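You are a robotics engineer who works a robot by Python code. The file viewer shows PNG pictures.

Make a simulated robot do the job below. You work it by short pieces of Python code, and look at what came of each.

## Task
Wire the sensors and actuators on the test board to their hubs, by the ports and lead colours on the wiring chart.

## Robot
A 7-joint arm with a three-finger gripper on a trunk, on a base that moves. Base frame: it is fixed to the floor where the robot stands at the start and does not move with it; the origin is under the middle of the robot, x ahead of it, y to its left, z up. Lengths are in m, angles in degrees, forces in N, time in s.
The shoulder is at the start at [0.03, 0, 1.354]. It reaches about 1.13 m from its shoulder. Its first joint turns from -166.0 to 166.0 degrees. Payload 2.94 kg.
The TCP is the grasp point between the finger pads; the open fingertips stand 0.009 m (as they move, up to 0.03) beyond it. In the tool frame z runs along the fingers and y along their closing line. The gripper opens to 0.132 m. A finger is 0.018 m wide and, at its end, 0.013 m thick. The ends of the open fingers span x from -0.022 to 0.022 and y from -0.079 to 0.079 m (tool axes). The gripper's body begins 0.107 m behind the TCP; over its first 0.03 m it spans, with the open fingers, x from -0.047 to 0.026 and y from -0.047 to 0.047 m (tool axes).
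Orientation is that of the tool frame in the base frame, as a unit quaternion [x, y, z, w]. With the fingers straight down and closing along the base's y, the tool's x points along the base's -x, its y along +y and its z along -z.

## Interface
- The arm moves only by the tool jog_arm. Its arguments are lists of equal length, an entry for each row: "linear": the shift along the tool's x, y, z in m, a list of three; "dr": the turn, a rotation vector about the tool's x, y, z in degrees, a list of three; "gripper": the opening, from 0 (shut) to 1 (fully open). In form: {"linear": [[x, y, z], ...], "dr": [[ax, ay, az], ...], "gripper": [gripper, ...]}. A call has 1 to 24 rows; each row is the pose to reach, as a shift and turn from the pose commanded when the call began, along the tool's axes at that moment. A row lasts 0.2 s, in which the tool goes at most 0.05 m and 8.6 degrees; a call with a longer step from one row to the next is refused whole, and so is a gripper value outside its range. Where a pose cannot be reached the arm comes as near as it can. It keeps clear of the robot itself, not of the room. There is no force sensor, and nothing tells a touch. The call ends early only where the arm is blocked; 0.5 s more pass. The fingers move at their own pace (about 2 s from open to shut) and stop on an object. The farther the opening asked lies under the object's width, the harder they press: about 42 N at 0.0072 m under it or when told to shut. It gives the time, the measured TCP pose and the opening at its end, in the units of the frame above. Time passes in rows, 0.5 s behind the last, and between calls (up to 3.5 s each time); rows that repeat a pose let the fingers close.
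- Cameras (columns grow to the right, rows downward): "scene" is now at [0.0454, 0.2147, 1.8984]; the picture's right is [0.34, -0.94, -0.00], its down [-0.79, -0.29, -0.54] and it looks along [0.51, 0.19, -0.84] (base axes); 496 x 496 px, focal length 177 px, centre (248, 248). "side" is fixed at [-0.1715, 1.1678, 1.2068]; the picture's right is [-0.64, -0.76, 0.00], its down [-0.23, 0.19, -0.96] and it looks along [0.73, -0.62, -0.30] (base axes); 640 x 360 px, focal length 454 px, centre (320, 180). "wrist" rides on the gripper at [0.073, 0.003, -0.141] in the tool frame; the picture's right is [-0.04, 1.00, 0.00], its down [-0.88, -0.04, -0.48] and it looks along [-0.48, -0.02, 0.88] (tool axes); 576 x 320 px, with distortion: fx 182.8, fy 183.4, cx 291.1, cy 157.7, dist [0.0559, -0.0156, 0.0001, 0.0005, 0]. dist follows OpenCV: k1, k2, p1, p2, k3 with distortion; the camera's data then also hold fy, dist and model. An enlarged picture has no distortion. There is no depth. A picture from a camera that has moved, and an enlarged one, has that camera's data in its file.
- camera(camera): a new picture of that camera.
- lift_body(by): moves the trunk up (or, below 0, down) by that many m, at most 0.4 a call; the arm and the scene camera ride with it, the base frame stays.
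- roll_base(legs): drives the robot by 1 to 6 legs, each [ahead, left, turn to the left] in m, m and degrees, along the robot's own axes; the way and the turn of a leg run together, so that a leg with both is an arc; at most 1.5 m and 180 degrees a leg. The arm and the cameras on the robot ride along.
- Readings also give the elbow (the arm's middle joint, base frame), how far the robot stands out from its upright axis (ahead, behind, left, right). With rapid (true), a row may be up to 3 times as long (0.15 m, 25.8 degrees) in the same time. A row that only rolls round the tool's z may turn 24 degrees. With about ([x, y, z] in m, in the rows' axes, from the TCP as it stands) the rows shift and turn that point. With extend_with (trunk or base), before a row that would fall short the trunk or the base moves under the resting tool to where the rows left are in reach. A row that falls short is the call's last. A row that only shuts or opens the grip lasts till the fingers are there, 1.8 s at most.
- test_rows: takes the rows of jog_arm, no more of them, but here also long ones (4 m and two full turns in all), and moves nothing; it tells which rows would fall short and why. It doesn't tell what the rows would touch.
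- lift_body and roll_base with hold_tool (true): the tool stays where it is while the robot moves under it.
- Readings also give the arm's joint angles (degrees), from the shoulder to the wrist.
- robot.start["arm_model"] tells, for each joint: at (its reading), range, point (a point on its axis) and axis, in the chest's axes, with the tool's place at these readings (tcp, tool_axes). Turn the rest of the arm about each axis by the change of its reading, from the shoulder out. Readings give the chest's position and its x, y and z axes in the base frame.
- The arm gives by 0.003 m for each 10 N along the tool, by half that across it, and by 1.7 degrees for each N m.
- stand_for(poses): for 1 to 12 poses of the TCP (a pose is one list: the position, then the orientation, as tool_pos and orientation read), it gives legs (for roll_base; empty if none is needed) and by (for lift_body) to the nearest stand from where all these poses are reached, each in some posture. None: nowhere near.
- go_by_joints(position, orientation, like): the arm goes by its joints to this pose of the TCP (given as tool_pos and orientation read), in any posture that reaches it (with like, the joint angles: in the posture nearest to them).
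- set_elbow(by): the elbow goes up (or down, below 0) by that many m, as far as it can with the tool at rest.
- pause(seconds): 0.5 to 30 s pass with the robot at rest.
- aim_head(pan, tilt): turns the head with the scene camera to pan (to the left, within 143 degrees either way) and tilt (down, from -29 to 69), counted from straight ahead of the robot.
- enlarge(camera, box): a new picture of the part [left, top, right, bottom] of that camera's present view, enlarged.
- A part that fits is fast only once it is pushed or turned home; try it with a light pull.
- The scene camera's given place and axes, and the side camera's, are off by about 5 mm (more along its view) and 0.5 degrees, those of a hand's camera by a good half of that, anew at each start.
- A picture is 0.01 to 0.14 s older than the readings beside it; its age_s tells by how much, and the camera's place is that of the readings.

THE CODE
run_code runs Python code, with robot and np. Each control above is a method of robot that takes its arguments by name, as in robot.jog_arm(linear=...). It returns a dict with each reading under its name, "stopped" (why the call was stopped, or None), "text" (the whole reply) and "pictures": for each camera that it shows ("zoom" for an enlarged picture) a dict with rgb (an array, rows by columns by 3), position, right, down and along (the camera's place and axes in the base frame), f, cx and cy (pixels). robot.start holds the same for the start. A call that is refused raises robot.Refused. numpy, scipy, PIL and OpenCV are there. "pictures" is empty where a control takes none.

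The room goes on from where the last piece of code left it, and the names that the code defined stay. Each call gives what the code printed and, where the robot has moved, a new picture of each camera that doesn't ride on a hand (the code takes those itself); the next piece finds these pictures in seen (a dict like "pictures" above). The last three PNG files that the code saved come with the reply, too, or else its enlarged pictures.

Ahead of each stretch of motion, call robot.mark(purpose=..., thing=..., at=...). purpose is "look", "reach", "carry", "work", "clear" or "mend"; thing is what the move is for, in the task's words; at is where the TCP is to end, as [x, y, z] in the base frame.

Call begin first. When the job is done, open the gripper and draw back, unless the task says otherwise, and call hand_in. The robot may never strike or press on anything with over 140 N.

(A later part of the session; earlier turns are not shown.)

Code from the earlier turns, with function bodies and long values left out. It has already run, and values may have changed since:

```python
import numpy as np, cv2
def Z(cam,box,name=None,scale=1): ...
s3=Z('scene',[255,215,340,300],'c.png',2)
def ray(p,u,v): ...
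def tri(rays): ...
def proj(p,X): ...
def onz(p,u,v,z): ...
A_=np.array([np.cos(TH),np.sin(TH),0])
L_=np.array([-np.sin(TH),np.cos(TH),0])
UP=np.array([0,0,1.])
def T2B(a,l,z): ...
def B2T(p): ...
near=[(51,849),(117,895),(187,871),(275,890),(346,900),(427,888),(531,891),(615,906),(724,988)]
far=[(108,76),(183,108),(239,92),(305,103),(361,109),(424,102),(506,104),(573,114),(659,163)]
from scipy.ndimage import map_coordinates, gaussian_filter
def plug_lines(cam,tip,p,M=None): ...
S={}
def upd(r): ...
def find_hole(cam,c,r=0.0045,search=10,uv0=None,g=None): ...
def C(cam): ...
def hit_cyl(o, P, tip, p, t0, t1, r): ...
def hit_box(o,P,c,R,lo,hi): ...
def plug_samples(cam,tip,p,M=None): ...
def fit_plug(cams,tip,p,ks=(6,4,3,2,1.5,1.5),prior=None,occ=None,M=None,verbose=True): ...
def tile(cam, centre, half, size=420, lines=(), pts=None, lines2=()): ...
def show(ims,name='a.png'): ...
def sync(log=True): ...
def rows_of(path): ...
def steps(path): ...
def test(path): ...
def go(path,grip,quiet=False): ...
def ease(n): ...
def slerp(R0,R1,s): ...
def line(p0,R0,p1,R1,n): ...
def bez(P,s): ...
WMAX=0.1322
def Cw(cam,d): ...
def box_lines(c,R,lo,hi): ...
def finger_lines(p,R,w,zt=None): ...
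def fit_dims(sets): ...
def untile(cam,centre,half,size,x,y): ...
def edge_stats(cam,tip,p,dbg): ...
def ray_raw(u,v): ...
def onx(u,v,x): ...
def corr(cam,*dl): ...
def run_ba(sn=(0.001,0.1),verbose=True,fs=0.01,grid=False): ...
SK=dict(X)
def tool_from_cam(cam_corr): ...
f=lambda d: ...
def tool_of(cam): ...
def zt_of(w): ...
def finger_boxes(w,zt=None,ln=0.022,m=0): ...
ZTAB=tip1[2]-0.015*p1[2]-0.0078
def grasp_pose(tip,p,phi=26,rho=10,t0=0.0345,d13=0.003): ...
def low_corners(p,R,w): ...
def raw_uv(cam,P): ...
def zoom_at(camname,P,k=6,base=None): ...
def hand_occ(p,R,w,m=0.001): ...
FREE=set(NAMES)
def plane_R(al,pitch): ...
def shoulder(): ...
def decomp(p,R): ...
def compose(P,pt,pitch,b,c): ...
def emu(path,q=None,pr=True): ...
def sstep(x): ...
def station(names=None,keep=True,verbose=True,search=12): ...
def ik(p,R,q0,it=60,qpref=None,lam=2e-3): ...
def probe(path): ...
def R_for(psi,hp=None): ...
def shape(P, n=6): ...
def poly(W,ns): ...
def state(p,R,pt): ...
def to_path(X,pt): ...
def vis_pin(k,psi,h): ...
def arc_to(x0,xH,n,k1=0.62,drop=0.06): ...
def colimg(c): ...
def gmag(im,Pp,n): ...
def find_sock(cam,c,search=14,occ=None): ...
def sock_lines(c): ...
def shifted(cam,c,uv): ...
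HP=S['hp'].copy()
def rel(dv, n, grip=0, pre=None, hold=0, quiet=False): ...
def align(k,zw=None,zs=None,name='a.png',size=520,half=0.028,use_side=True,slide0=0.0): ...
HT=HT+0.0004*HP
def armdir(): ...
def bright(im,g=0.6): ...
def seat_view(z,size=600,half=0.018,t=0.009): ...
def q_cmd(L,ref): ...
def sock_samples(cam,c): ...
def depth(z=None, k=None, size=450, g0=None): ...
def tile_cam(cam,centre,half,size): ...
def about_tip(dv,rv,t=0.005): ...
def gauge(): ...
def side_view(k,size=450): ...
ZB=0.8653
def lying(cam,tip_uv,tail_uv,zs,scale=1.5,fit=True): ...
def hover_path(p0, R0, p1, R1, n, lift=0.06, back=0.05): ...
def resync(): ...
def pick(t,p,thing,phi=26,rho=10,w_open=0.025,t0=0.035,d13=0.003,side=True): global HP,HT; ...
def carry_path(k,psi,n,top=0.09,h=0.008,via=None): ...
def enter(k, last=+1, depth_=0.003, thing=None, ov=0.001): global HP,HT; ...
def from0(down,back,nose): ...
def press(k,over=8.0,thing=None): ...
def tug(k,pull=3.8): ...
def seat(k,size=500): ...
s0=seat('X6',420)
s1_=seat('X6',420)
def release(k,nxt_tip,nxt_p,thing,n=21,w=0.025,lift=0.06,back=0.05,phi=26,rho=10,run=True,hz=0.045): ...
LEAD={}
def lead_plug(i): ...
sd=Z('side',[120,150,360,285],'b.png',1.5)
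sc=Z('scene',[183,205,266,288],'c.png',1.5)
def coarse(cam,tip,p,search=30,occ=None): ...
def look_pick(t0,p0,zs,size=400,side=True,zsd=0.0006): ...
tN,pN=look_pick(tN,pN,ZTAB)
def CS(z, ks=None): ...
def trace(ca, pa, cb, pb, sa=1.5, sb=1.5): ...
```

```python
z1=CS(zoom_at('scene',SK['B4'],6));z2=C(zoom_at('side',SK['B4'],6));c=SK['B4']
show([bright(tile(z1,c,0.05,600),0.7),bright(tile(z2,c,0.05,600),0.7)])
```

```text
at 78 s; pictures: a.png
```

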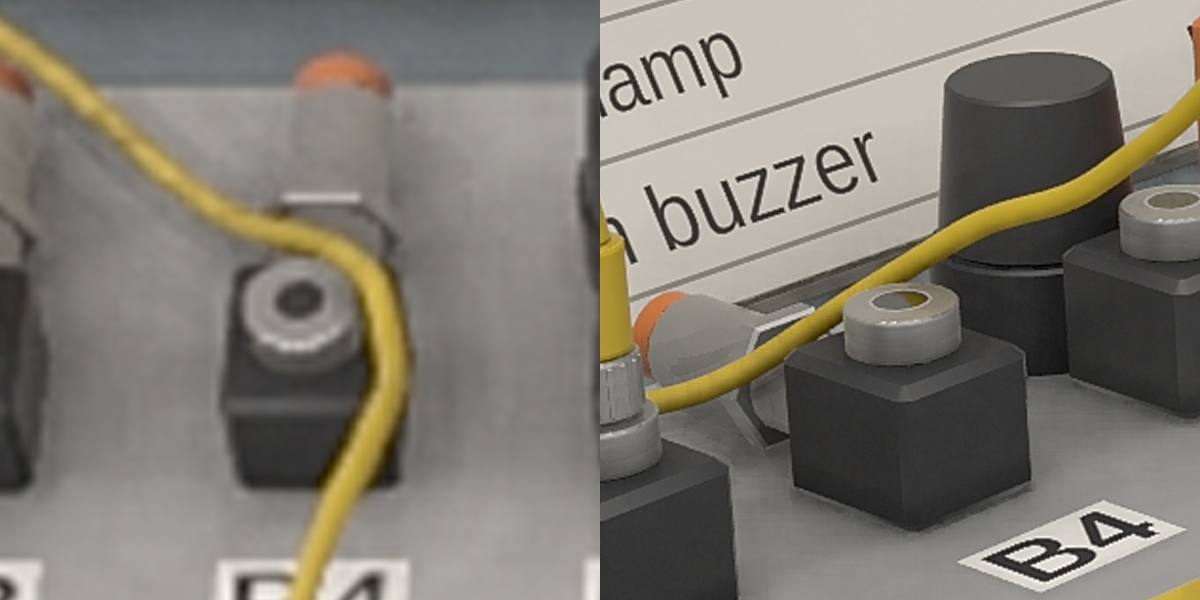

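```python
pick(tN,pN,'near plug of the second yellow lead')
def az_of(P): W=P-shoulder();W[2]=0;return W/np.linalg.norm(W)
def lift_path(far_tip,n=21,ptop=50,clear=0.085):
    x0=state(S['cp'],S['cR'],HT);P0=x0[:3];Fp=far_tip-0.025*A_;Pl=np.r_[(Fp-0.066*az_of(Fp))[:2],ZTAB+0.393];Pt=Pl+clear*UP
    dd=np.r_[(Pl-P0)[:2],0];pts=[bez([P0,P0+0.2*UP+0.02*dd,Pl-0.5*dd-0.035*UP,Pl-0.06*dd-0.03*UP],s_) for s_ in np.linspace(0,1,40)]
    pts+=[bez([pts[-1],Pl-0.025*UP,Pl+0.02*UP,Pt],s_) for s_ in np.linspace(0,1,14)[1:]];pts=np.array(pts)
    L=np.r_[0,np.cumsum(np.linalg.norm(np.diff(pts,axis=0),axis=1)*np.r_[np.ones(33),np.linspace(1,1.9,len(pts)-34)])];L/=L[-1]
    t=np.arange(1,n+1)/n;u=0.55*ease(n)+0.45*t;u[0]*=0.5;X=[]
    for s_ in u:
        P=np.array([np.interp(s_,L,pts[:,i]) for i in range(3)]);k=sstep((s_-0.02)/0.7);X.append(np.r_[P,x0[3]+(ptop-x0[3])*k,x0[4]*(1-sstep((s_-0.02)/0.35)),x0[5]*(1-k)])
    return to_path(X,HT)
def hang_path(F,zc=1.335,via_a=0.62,ns=(6,6,3,1)):
    x0=state(S['cp'],S['cR'],HT);H=np.r_[(F-0.047*az_of(F))[:2],F[2]+0.379];q=B2T(x0[:3]);v=T2B(via_a,q[1]*0.6+0.4*0.2 if q[1]<0.2 else q[1],zc)
    W=[x0,np.r_[v,30,0,0],np.r_[H[:2],zc-0.01,26,0,0],np.r_[H,26,0,0],np.r_[H-0.012*UP,26,0,0]]
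    return to_path(shape(poly(W,ns)),HT)
pl_=lift_path(LEAD[2][1]);print(steps(pl_),test(pl_));o=emu(pl_);print(o[::4].round(0))
print(np.array([np.r_[B2T(p+R@HT),np.linalg.norm(p+R@(HT-0.049*HP)-LEAD[2][1])] for p,R in pl_[::2]]).round(3))
```

```text
t 80.8 w 0.0127 q [ 41.2  55.2  28.5  63.5   1.1  61.6 -20.8] tcp [0.4979 0.1339 0.8947] err mm [-1.6 -1.3  3.4] deg [ 0.55 -0.02  0.43]
station Q4 Q2 Q3 Q1 [0.4 0.8 0.4] [-0.01 -0.08  0.09] max 0.23
moved [ 0.5 -1.2  0.2] in hand [22.5 -1.5 42.1] [ 0.901 -0.037  0.433] plan [23.8  0.  41.7] [0.899 0.    0.438]
(np.float64(0.04533957424984959), np.float64(8.887471637735175)) every row is in reach
max dq [1. 6. 3. 7. 0. 7. 2.] min [ 32.  21.  10.  54.  -0.  19. -20.] max [41. 57. 25. 82.  1. 64.  0.] end [32. 39. 10. 54. -0. 37.  0.  0.] err 0.0
[[ 41.  57.  25.  65.   1.  62. -20.   0.]
 [ 39.  40.  25.  73.   0.  61. -17.   0.]
 [ 36.  23.  25.  82.  -0.  40.  -8.   0.]
 [ 33.  27.  21.  75.  -0.  19.  -0.   0.]
 [ 32.  39.  13.  57.  -0.  31.   0.   0.]
 [ 32.  39.  10.  54.  -0.  37.   0.   0.]]
[[0.461 0.14  0.875 0.481]
 [0.474 0.14  0.94  0.474]
 [0.504 0.141 1.008 0.463]
 [0.556 0.142 1.077 0.45 ]
 [0.629 0.144 1.138 0.442]
 [0.715 0.145 1.185 0.434]
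 [0.808 0.148 1.213 0.423]
 [0.884 0.149 1.225 0.412]
 [0.899 0.15  1.273 0.457]
 [0.901 0.15  1.311 0.494]
 [0.901 0.15  1.335 0.518]]
at 81 s; pictures: scene, side, a.png
```

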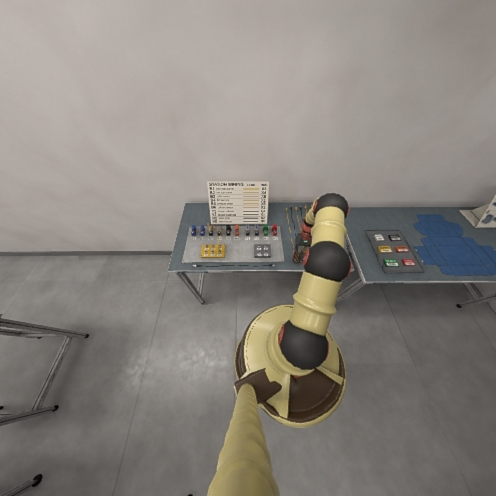

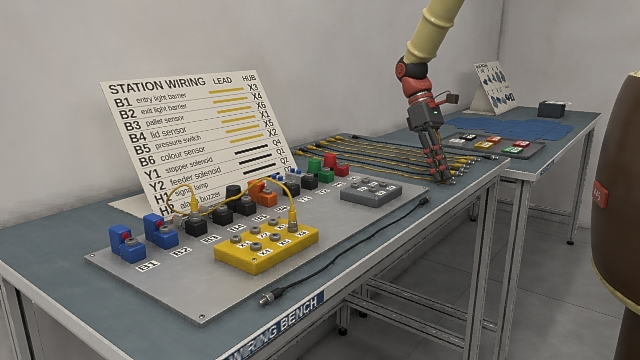

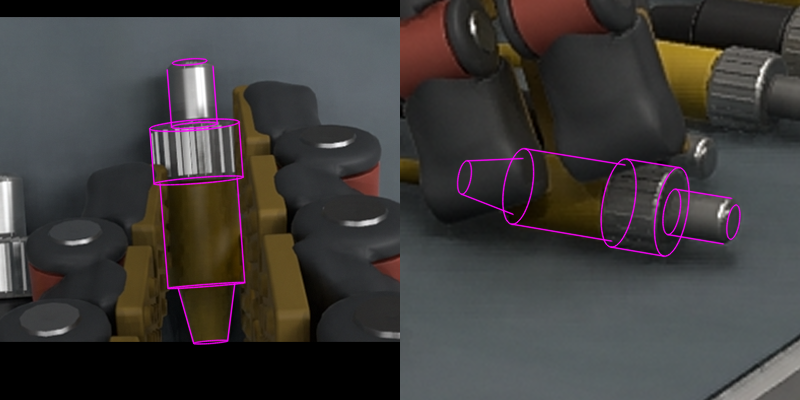

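```python
pl_=lift_path(LEAD[2][1],22);assert steps(pl_)[1]<8.6
robot.mark(purpose='carry',thing='second yellow lead, to B4',at=pl_[-1][0].tolist())
go(pl_,0)
F=T2B(0.535,0.475,ZB)
ph=hang_path(F,ns=(7,7,3,1));print(len(ph),steps(ph),test(ph),probe(ph));o=emu(ph);print(o[::3].round(0))
print(np.array([B2T(p+R@HT) for p,R in ph[::2]]).round(3))
sd=Z('side',[240,60,440,190],'b.png',1.2)
```

```text
t 86.2 w 0.0127 q [32.1 35.  15.  52.   1.  37.8 -0.7] tcp [0.889  0.1514 1.3868] err mm [-2.3 -1.2  4.8] deg [ 0.58  0.06 -0.04]
23 (np.float64(0.04415889049451294), np.float64(4.379710560540172)) would fall short: row 19 (row 19: joint 2, 3 at its end (1 is at the shoulder); short by 0.013 m and 1.0 degrees; another posture of the arm reaches the last pose; with extend_with the robot looks for a place from which the rows are in reach) ['would fall short: row 19, 23 (row 19: joint 2, 3 at its end (1 is at the shoulder); short by 0.013 m and 1.0 degrees; another posture of the arm reaches the last pose; with extend_with the robot looks for a place from which the rows are in reach)', 'would fall short: row 19, 23, 24 (row 19: joint 2, 3 at its end (1 is at the shoulder); short by 0.013 m and 1.0 degrees; another posture of the arm reaches the last pose; with extend_with the robot looks for a place from which the rows are in reach)']
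max dq [4. 7. 3. 9. 1. 7. 1.] min [  5. -22.  11.  56.  -1. -43.  -1.] max [ 33.  37.  35. 137.   1.  36.   1.] end [  5. -13.  35. 137.   0. -43.  -0.   0.] err 0.2
[[ 32.  37.  11.  56.  -0.  36.  -0.   0.]
 [ 32.  23.  18.  72.  -0.  22.   0.   0.]
 [ 33.   3.  25.  97.  -1.   2.   1.   0.]
 [ 30. -11.  28. 116.   0. -13.  -0.   0.]
 [ 21. -20.  28. 129.   0. -20.  -0.   0.]
 [ 10. -22.  29. 135.   0. -26.  -0.   0.]
 [  5. -18.  32. 137.   0. -36.  -0.   0.]
 [  5. -13.  34. 137.   0. -42.  -0.   0.]]
[[0.894 0.15  1.335]
 [0.861 0.152 1.335]
 [0.8   0.157 1.335]
 [0.72  0.163 1.335]
 [0.651 0.188 1.334]
 [0.596 0.239 1.333]
 [0.555 0.316 1.33 ]
 [0.521 0.392 1.323]
 [0.499 0.44  1.299]
 [0.49  0.461 1.267]
 [0.49  0.461 1.241]
 [0.49  0.461 1.232]]
at 88 s; pictures: scene, side, b.png
```

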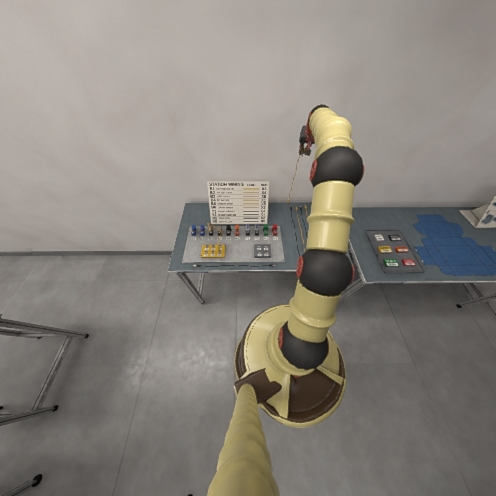

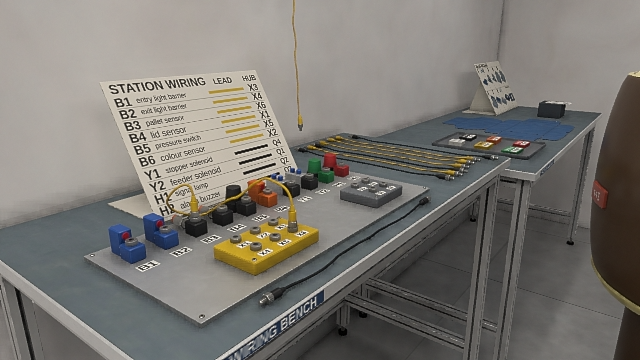

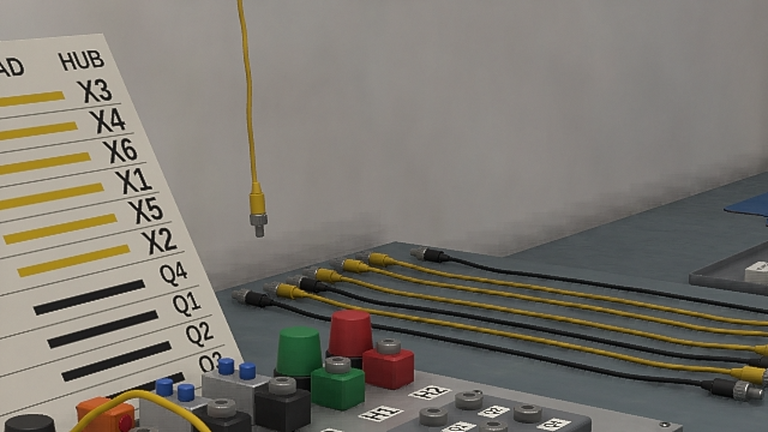

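```python
def hang_geo(pitch):
    t=np.radians(pitch-26);th=np.pi-t;return 0.047*np.sin(th/2)+0.049*np.sin(t),0.379+0.047*np.cos(th/2)+0.049*(1-np.cos(t))
def hang_path(F,pitch=68,clear=0.09,via_a=0.62,ns=(6,6,3,1)):
    x0=state(S['cp'],S['cR'],HT);off,drop=hang_geo(pitch);zc=ZTAB+drop+clear;H=np.r_[(F-off*az_of(F))[:2],F[2]+drop];q=B2T(x0[:3]);v=T2B(via_a-0.03,q[1]*0.6+0.4*0.2 if q[1]<0.2 else q[1],zc)
    W=[x0,np.r_[v,pitch,0,0],np.r_[H[:2],zc-0.01,pitch,0,0],np.r_[H,pitch,0,0],np.r_[H-0.012*UP,pitch,0,0]]
    return to_path(shape(poly(W,ns)),HT)
def lay_path(k,psi,n=20,h=0.010,start=None,k1=0.62,drop=0.06,up=0.42):
    p0,R0=start or (S['cp'],S['cR']);x0=state(p0,R0,HT);Rh=R_for(psi);P1=SK[k]+h*UP;xH=state(P1-Rh@HT,Rh,HT)
    d=xH[:3]-x0[:3];c1=x0[:3]+np.r_[d[:2]*k1,-drop];c2=np.r_[xH[:2],xH[2]+up*(x0[2]-xH[2])];X=[]
    for s_,u in zip(ease(n),np.arange(1,n+1)/n):
        kp=sstep((u-0.05)/0.5);kb=sstep((u-0.5)/0.42)
        X.append(np.r_[bez([x0[:3],c1,c2,xH[:3]],s_),x0[3]+(xH[3]-x0[3])*kp,xH[4]*kb,xH[5]*kb])
    return to_path(X,HT)
ph=hang_path(F,ns=(7,7,3,1));print(len(ph),steps(ph),test(ph));o=emu(ph);print(o[::4].round(0))
pL=lay_path('B4',40,start=ph[-1]);both=ph[3::5]+[ph[-1]]+pL[1:];print(len(both),test(both));o=emu(ph+pL);print(o[23::3].round(0))
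```

```text
23 (np.float64(0.044806932404761475), np.float64(4.435756845589059)) every row is in reach
max dq [4. 5. 2. 5. 0. 2. 0.] min [  5. -14.  11.  55.  -0.  31.  -0.] max [ 33.  38.  26. 113.  -0.  45.   0.] end [  5. -12.  26. 113.  -0.  31.   0.   0.] err 0.0
[[ 32.  38.  11.  55.  -0.  37.  -0.   0.]
 [ 32.  23.  16.  69.  -0.  39.   0.   0.]
 [ 32.   4.  20.  88.  -0.  44.   0.   0.]
 [ 21.  -9.  22. 102.  -0.  44.   0.   0.]
 [  7. -14.  23. 109.  -0.  40.   0.   0.]
 [  5. -12.  26. 112.  -0.  32.   0.   0.]]
24 every row is in reach
max dq [ 4.  6.  2.  5.  5. 11.  2.] min [ -2. -14.  11.  55. -26. -50.  -0.] max [ 33.  53.  38. 113.   0.  45.  10.] end [  4.  53.  35.  77. -26. -50.  10.   0.] err 0.5
[[  5. -11.  26. 112.  -0.  31.   0.   0.]
 [  3.  -8.  28. 112.  -0.  17.   0.   0.]
 [  0.   0.  33. 112.   0. -14.  -0.   0.]
 [ -2.  17.  38. 103.   0. -40.  -0.   0.]
 [ -0.  33.  37.  91.  -8. -44.   4.   0.]
 [  3.  46.  36.  82. -22. -48.   9.   0.]
 [  4.  52.  35.  77. -26. -50.  10.   0.]]
at 93 s; pictures: scene, side
```

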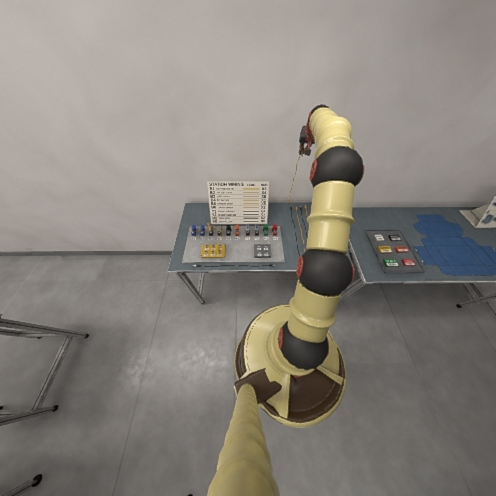

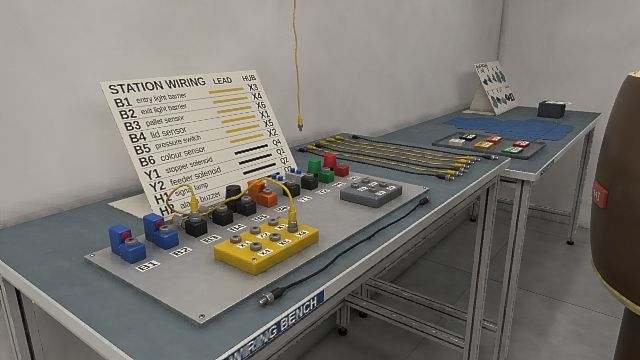

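```python
robot.mark(purpose='carry',thing='second yellow lead, to B4',at=ph[-1][0].tolist())
go(ph,0)
pL=lay_path('B4',40,h=0.012);print(steps(pL),test(pL),probe(pL))
sd=Z('side',[260,120,460,250],'b.png',1.2)
```

```text
t 98.7 w 0.0127 q [  5.8 -16.3  31.5 109.9   1.3  32.7  -2.2] tcp [0.4638 0.4526 1.3138] err mm [-2.3 -2.9  4.6] deg [0.29 0.05 0.44]
(np.float64(0.03738817353927296), np.float64(6.061723642517982)) every row is in reach ['every row is in reach', 'every row is in reach']
at 99 s; pictures: scene, side, b.png
```

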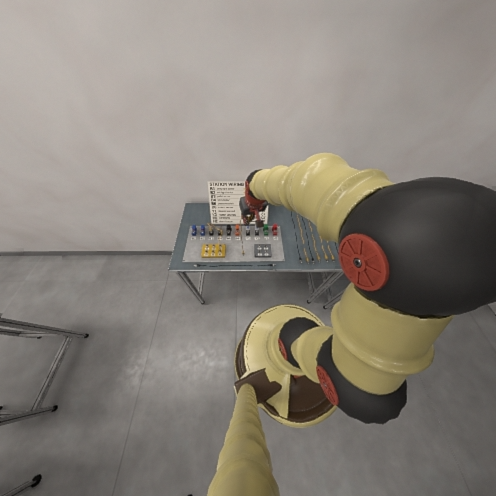

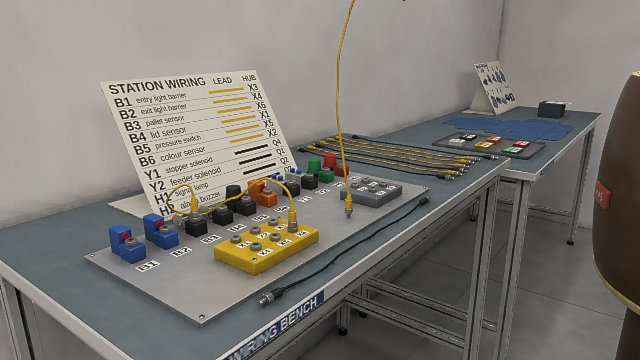

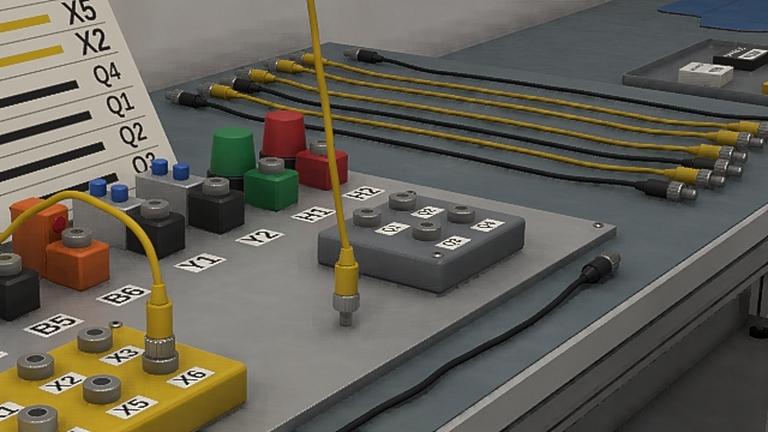

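```python
robot.mark(purpose='carry',thing='second yellow lead, to B4',at=pL[-1][0].tolist())
go(pL,0);gauge()
t,pp=align('B4',size=500,half=0.028)
sd=Z('side',[140,150,380,285],'b.png',1.5)
```

```text
t 104.0 w 0.0127 q [  4.4  36.5  59.6  61.4 -29.4 -44.5  14.4] tcp [0.6939 0.6317 0.9571] err mm [-3.1 -1.   6.1] deg [0.06 0.09 0.06]
  gauge: rock 5.8 mrad, nose-up -0.07 deg, lag fwd -3.3 left 0.0 up 6.1
in hand [22. -1. 42.] [ 0.902 -0.026  0.43 ] shift [-0.5  0.5 -0.1] sock ok 0.92
side: slide -2.4 mm dz -0.6 score 5.51 (median 2.18), n 65
tip - socket (a,l,z) mm [-4.74  0.62 16.6 ] lean deg [-0.6  0.4] hand - cmd [-4.5  0.1  4.1]
at 105 s; pictures: scene, side, a.png, b.png
```

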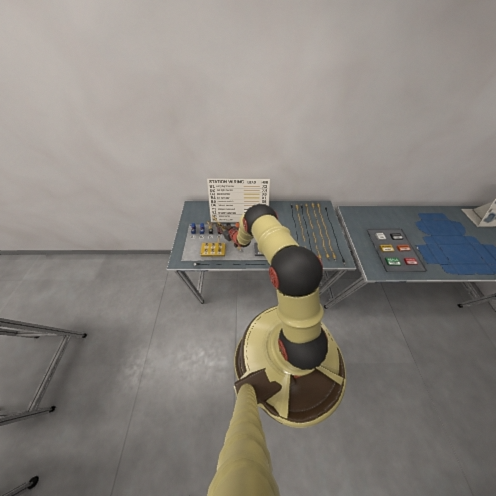

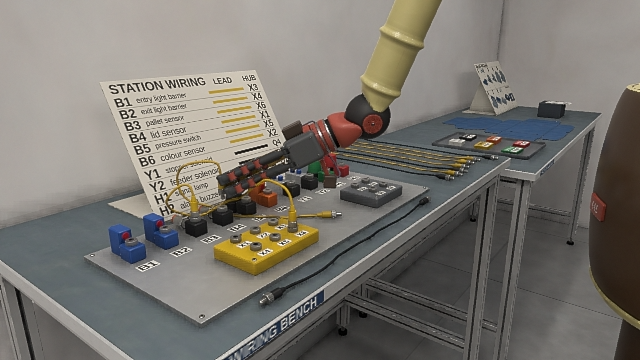

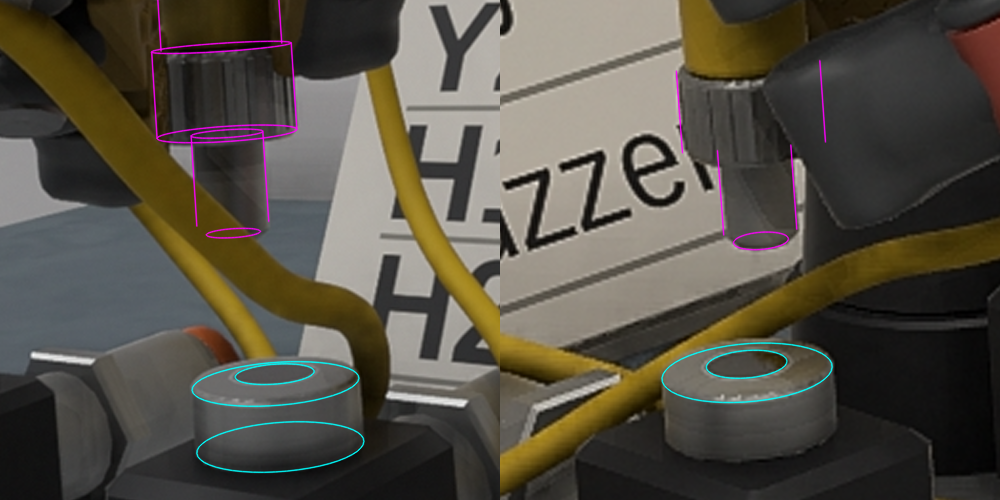

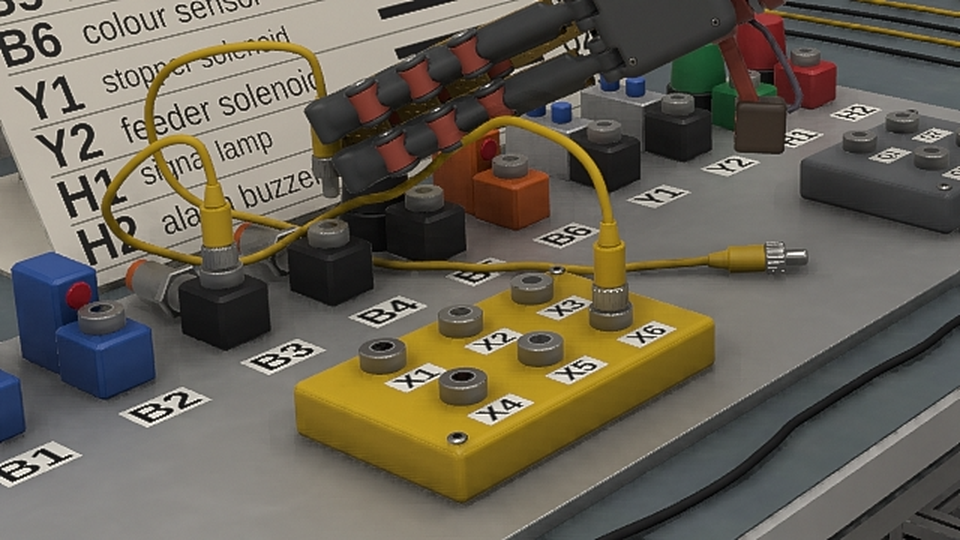

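```python
enter('B4',last=-1)
def mouth(k,size=500):
    z=zoom_at('wrist',SK[k]+0.003*UP,6);return [seat_view(z,size,0.018,0.004),side_view(k,size)]
show(mouth('B4'))
```

```text
aim fwd 4.2 left -2.0 (asked -1.6)
t 106.2 w 0.0127 q [  4.5  40.   59.3  58.8 -28.6 -45.6  13. ] tcp [0.6979 0.6309 0.939 ] err mm [-3.2 -1.8  7.7] deg [ 0.43 -0.26  0.02]
  gauge: rock 5.1 mrad, nose-up 0.38 deg, lag fwd -3.6 left -0.8 up 7.7
at 106 s; pictures: scene, side, a.png
```

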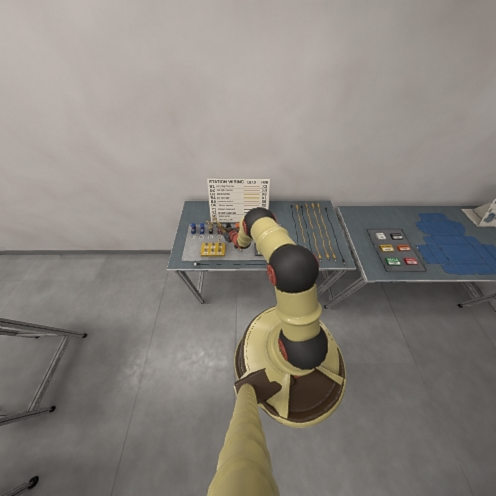

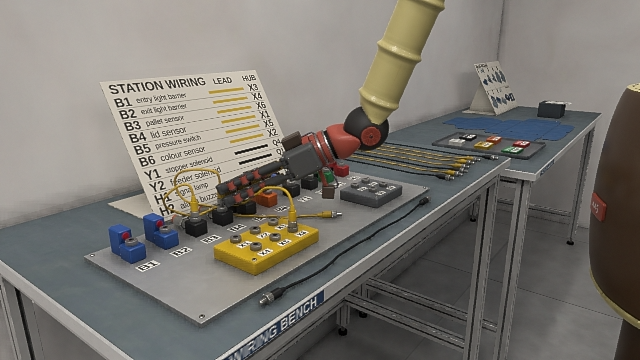

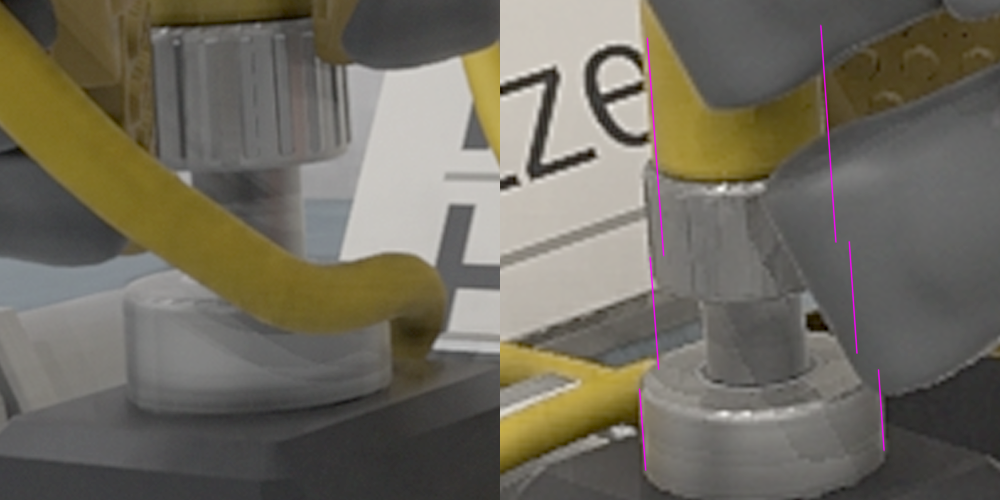

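```python
press('B4')
s0=seat('B4',500);show(s0)
```

```text
t 108.1 w 0.0127 q [  4.4  41.7  59.1  57.7 -28.2 -45.8  12.5] tcp [0.6978 0.6316 0.9295] err mm [-0.9 -0.5 13.8] deg [ 0.99 -1.25  0.02]
  gauge: rock 3.1 mrad, nose-up 1.48 deg, lag fwd -1.0 left -0.2 up 13.8
at 108 s; pictures: scene, side, a.png
```

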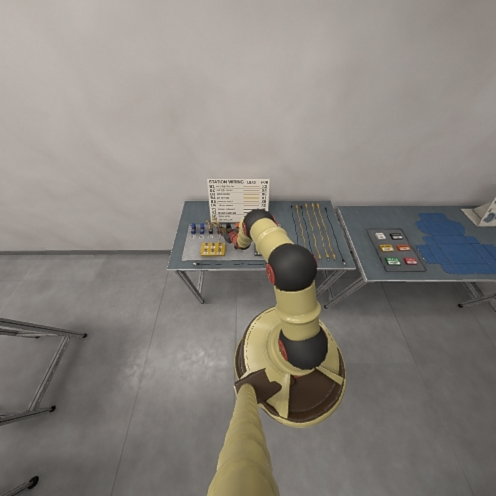

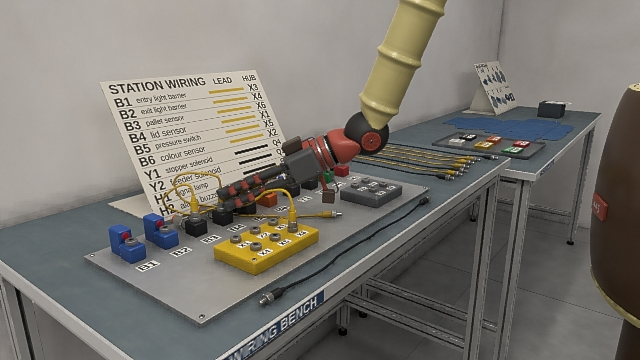

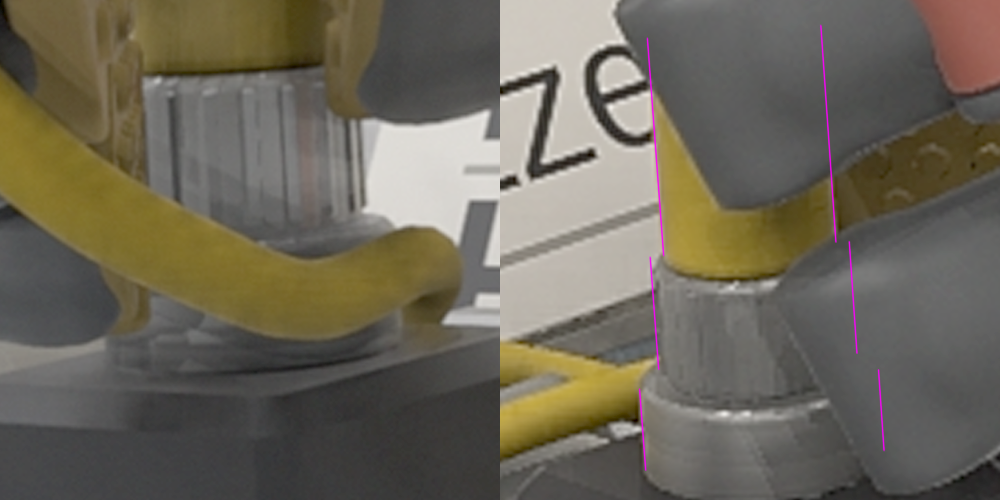

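```python
tug('B4')
s1_=seat('B4',420);show([cv2.resize(s0[1],(420,420),interpolation=cv2.INTER_AREA),s1_[1],s1_[0]])
sf=Z('side',[280,185,387,245],'b.png',1.5)
```

```text
t 109.1 w 0.0127 q [  4.4  40.9  59.1  58.3 -28.5 -45.3  12.6] tcp [0.6991 0.6299 0.9294] err mm [-2.4 -2.9  2.6] deg [-0.25  0.32  0.09]
  gauge: rock 5.6 mrad, nose-up -0.38 deg, lag fwd -3.2 left -2.0 up 2.6
at 109 s; pictures: scene, side, a.png, b.png
```

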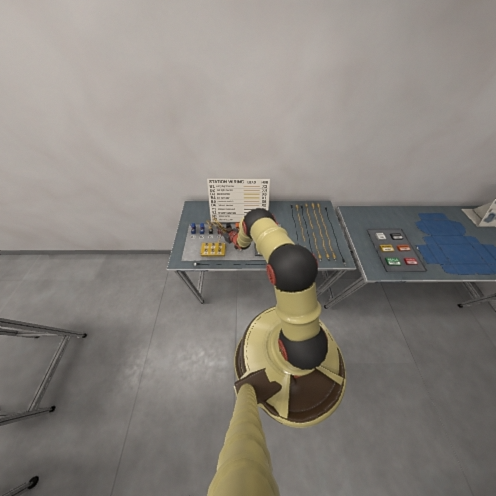

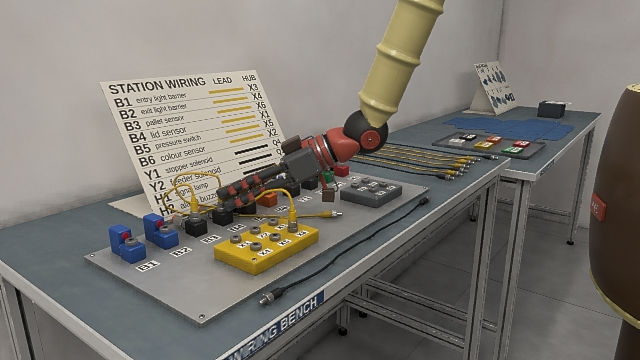

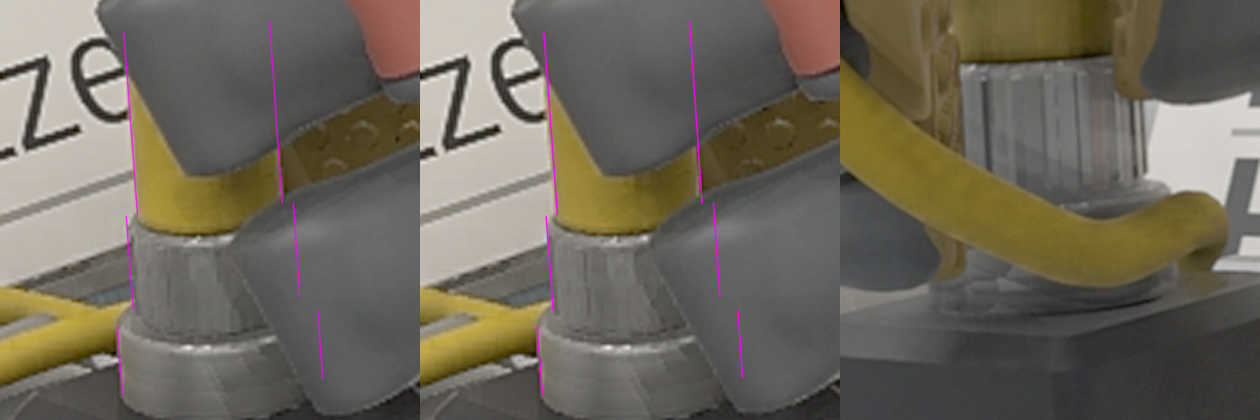

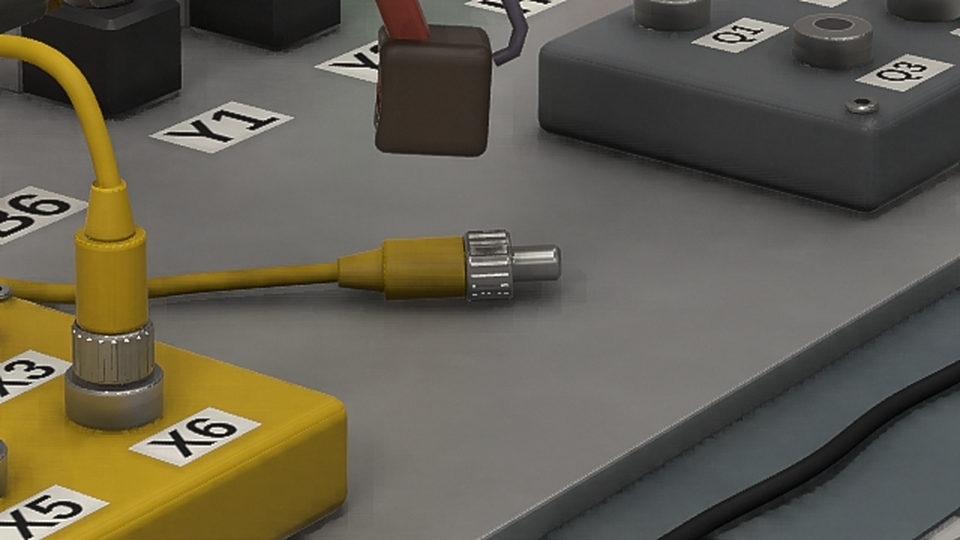

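```python
tipF,pF=lying(sf,(559,262),(338,272),ZB)
release('B4',tipF,pF,'free plug of the B4 lead',n=21)
tipF,pF=look_pick(tipF,pF,ZB,size=360)
sd=Z('side',[140,150,380,285],'b.png',1.5)
```

```text
lying tip [0.5524 0.489  0.8735] az -140.9 len 0.049
[0.018 8.007] every row is in reach
max dq [ 2.  5.  2.  5. 11. 11. 10.] min [ -1.  32.  15.  51. -26. -51. -22.] max [ 5. 65. 36. 87.  0. 79. 10.] end [  3.  65.  15.  51.  -1.  78. -22.   0.] err 0.1
t 114.6 w 0.0253 q [  3.4  58.5  25.5  46.6  -0.7  78.1 -22.6] tcp [0.5833 0.5077 0.9486] err mm [-3.  -2.8  4.7] deg [0.45 0.22 0.23]
station Q1 Q3 Y2 Q2 Q4 H1 [1.  1.4 0.4] [-0.03 -0.17  0.04] max 0.21
  fit sd mm [0.06 0.05 0.08] deg [0.24 0.18] n/med [(95, 0.27), (129, 0.43)]
plug [0.5522 0.4893 0.8736] az -140.5 up 2.0 surface 0.8653 moved [-0.1  0.3  0.1] hand-cmd [-2.7 -0.3  2.7]
at 115 s; pictures: scene, side, a.png, b.png
```

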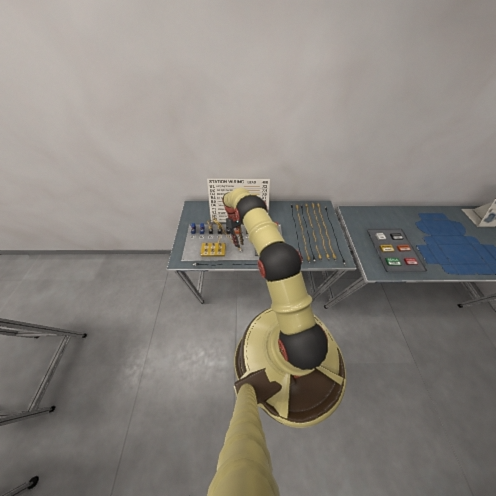

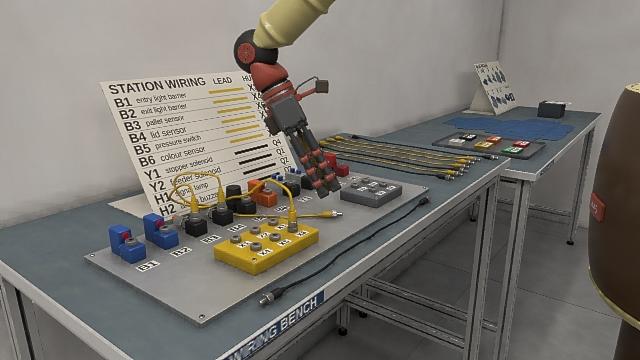

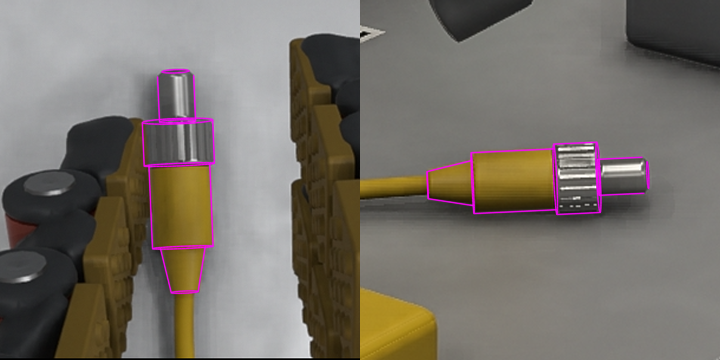

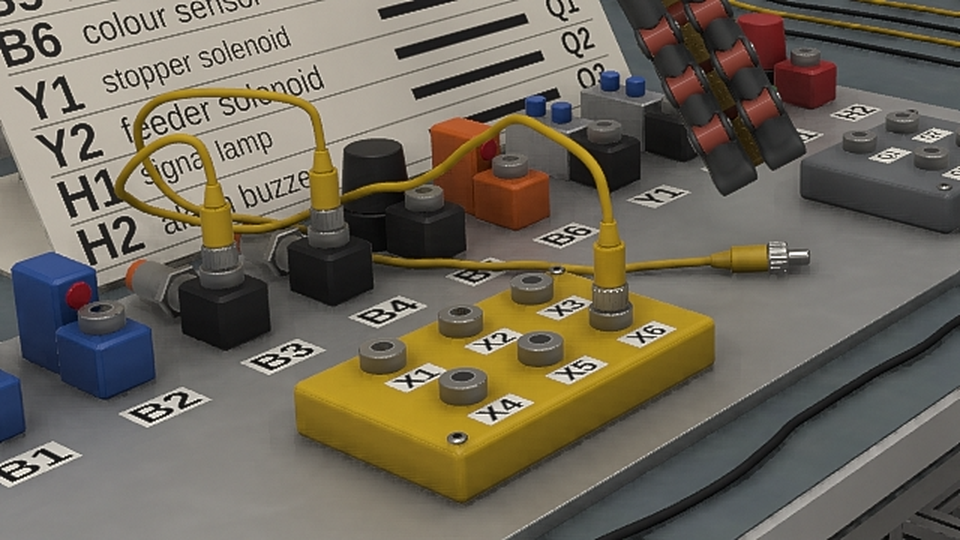

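```python
pick(tipF,pF,'free plug of the B4 lead',t0=0.0358)
path=carry_path('X1',25,24,top=0.125,h=0.007,via=T2B(0.56,0.62,0));st=steps(path);tx=test(path);print(st,tx);o=emu(path)
print(np.array([B2T(p+R@HT) for p,R in path[::3]]).round(3))
assert 'every row' in tx and st[1]<8.6 and abs(S['w']-0.0128)<0.001
robot.mark(purpose='carry',thing='plug of the B4 lead, to X1',at=path[-1][0].tolist())
go(path,0);gauge()
t,pp=align('X1',size=500,half=0.024,name='c.png',slide0=-0.003)
sd=Z('side',[140,150,380,285],'b.png',1.5)
```

```text
t 117.6 w 0.0132 q [  3.2  65.3  23.9  42.2  -0.8  77.7 -22.4] tcp [0.588  0.5127 0.9013] err mm [0.9 0.8 2.4] deg [ 0.24  0.19 -0.13]
station Y1 Q1 Q3 Y2 Q2 [-0.2  0.  -0.5] [-0.05 -0.13  0.08] max 0.12
moved [ 2.2 -1.1  0.1] in hand [24.9 -3.2 42.7] [ 0.898 -0.085  0.431] plan [24.5  0.  42. ] [0.899 0.    0.438]
(np.float64(0.026177224977480144), np.float64(5.8996513448846)) every row is in reach
max dq [2. 6. 2. 5. 5. 9. 3.] min [-17.  25.  14.  49.  -1. -57. -22.] max [ 3. 70. 41. 92. 16. 77.  3.] end [-17.  44.  41.  88.  15. -57.   3.   0.] err 0.1
[[0.554 0.486 0.877]
 [0.554 0.493 0.925]
 [0.558 0.53  0.987]
 [0.568 0.599 1.021]
 [0.583 0.669 1.013]
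 [0.594 0.711 0.975]
 [0.598 0.724 0.933]
 [0.599 0.725 0.91 ]]
t 123.2 w 0.013 q [-17.2  40.8  54.2  75.3  15.9 -55.4   2.3] tcp [0.5728 0.7141 0.9473] err mm [-0.5 -0.4  0.8] deg [-0.25  0.05 -0.01]
  gauge: rock 5.8 mrad, nose-up -0.20 deg, lag fwd -0.7 left 0.0 up 0.8
in hand [25.3 -2.7 41.2] [ 0.907 -0.065  0.416] shift [ 0.3  0.5 -1.5] sock ok 0.91
side: slide -1.2 mm dz 0.0 score 4.88 (median 2.33), n 45
tip - socket (a,l,z) mm [-1.86  1.06  5.39] lean deg [-1.4  0.4] hand - cmd [-0.3  1.4 -1.9]
at 123 s; pictures: scene, side, a.png, c.png, b.png
```

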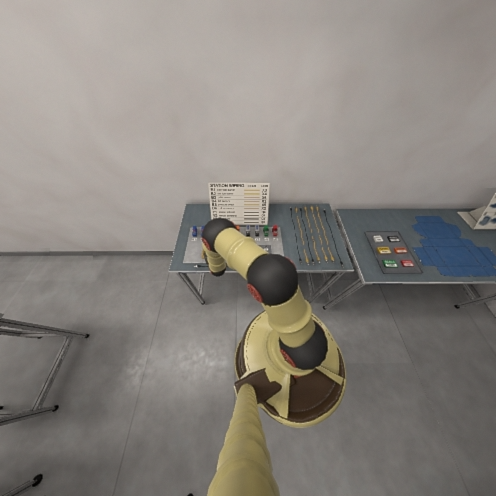

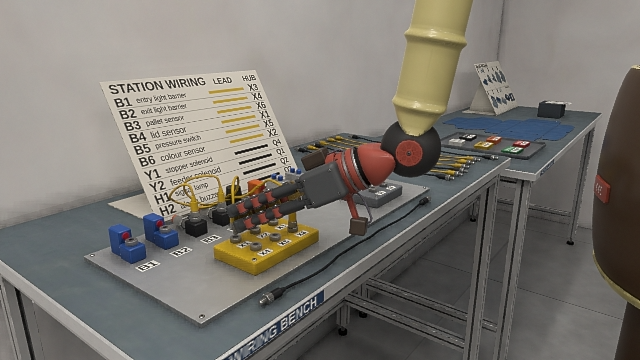

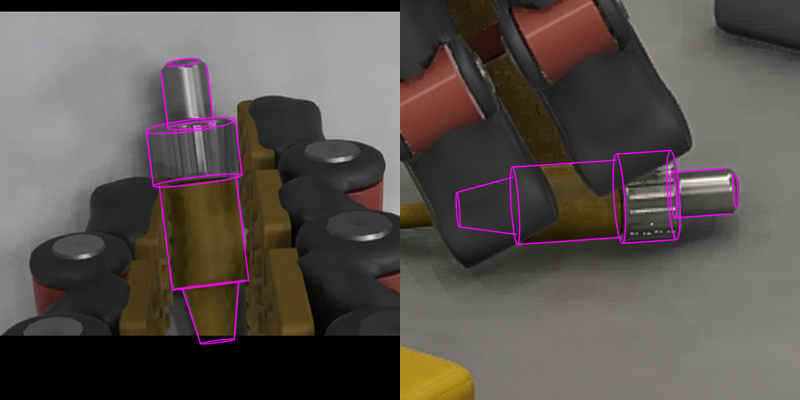

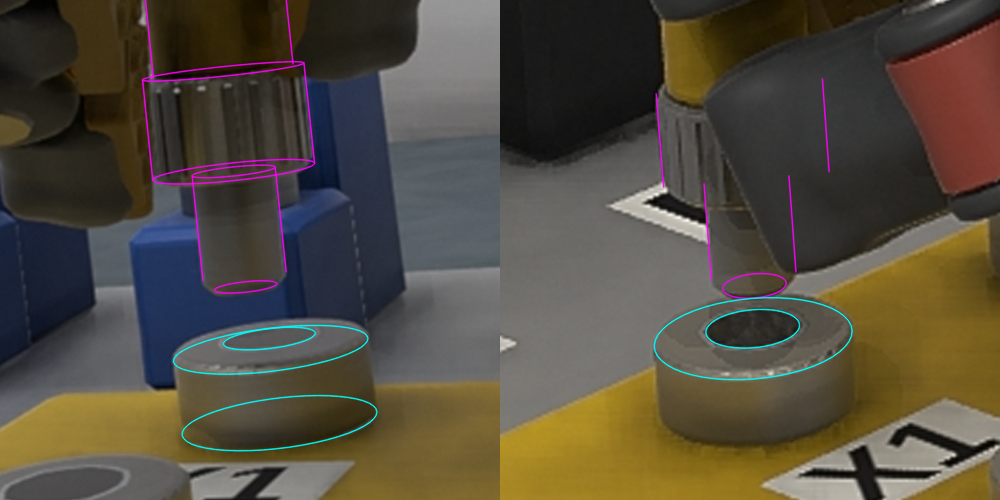

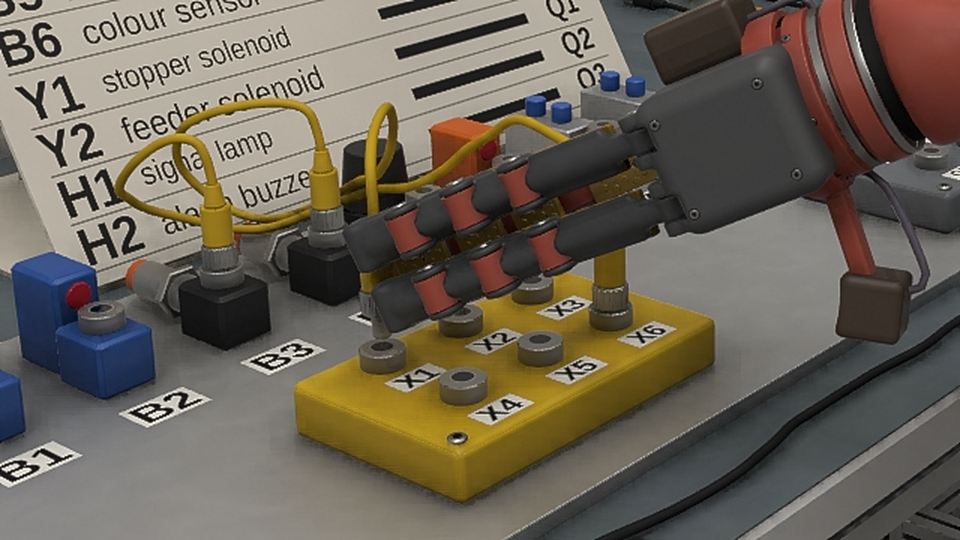

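```python
enter('X1',last=+1)
show(mouth('X1',440))
```

```text
aim fwd 0.7 left -2.0 (asked -1.0)
t 124.8 w 0.013 q [-17.5  42.6  54.6  73.9  16.5 -57.6   1.5] tcp [0.5741 0.7136 0.9388] err mm [ 0.6 -0.8  1.2] deg [-0.02 -0.23 -0.12]
  gauge: rock 5.5 mrad, nose-up 0.17 deg, lag fwd -0.0 left -1.0 up 1.2
at 125 s; pictures: scene, side, a.png
```

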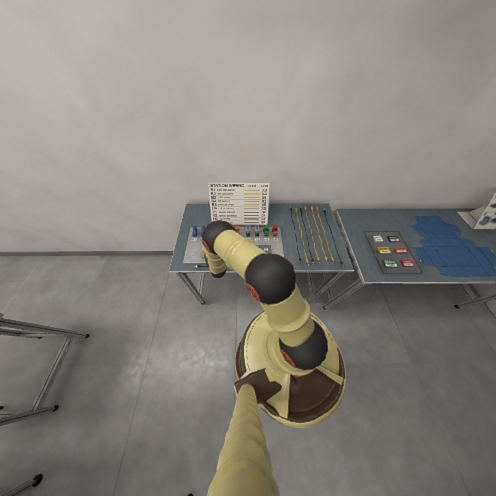

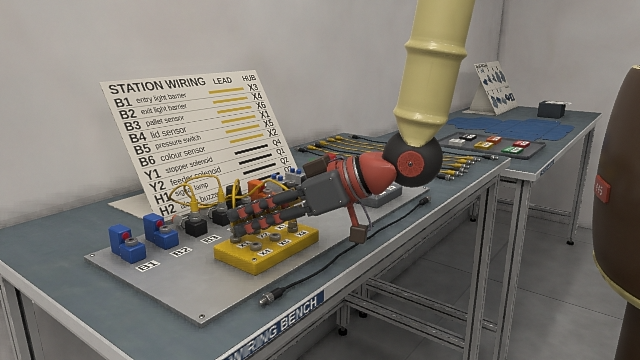

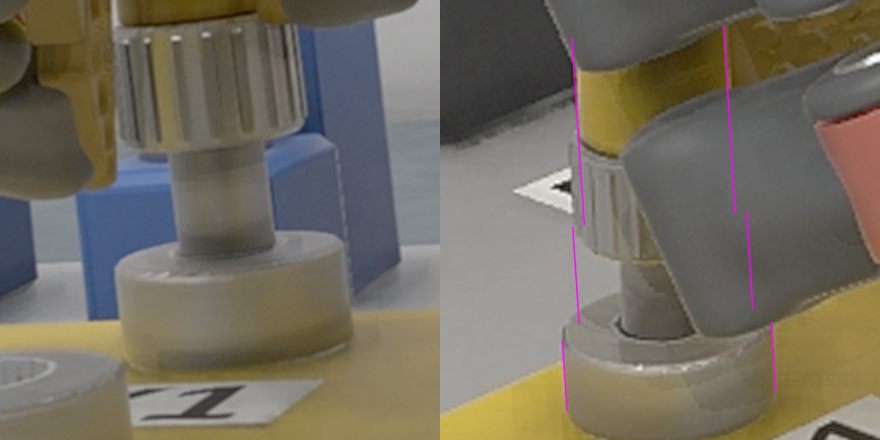

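```python
press('X1')
s0=seat('X1',440);show(s0)
```

```text
t 126.7 w 0.013 q [-17.5  44.2  54.5  72.7  16.7 -57.8   1.5] tcp [0.5733 0.7121 0.929 ] err mm [ 1.6 -0.7  7. ] deg [ 0.39 -1.09 -0.28]
  gauge: rock 4.0 mrad, nose-up 1.09 deg, lag fwd 0.8 left -1.6 up 7.0
at 127 s; pictures: scene, side, a.png
```

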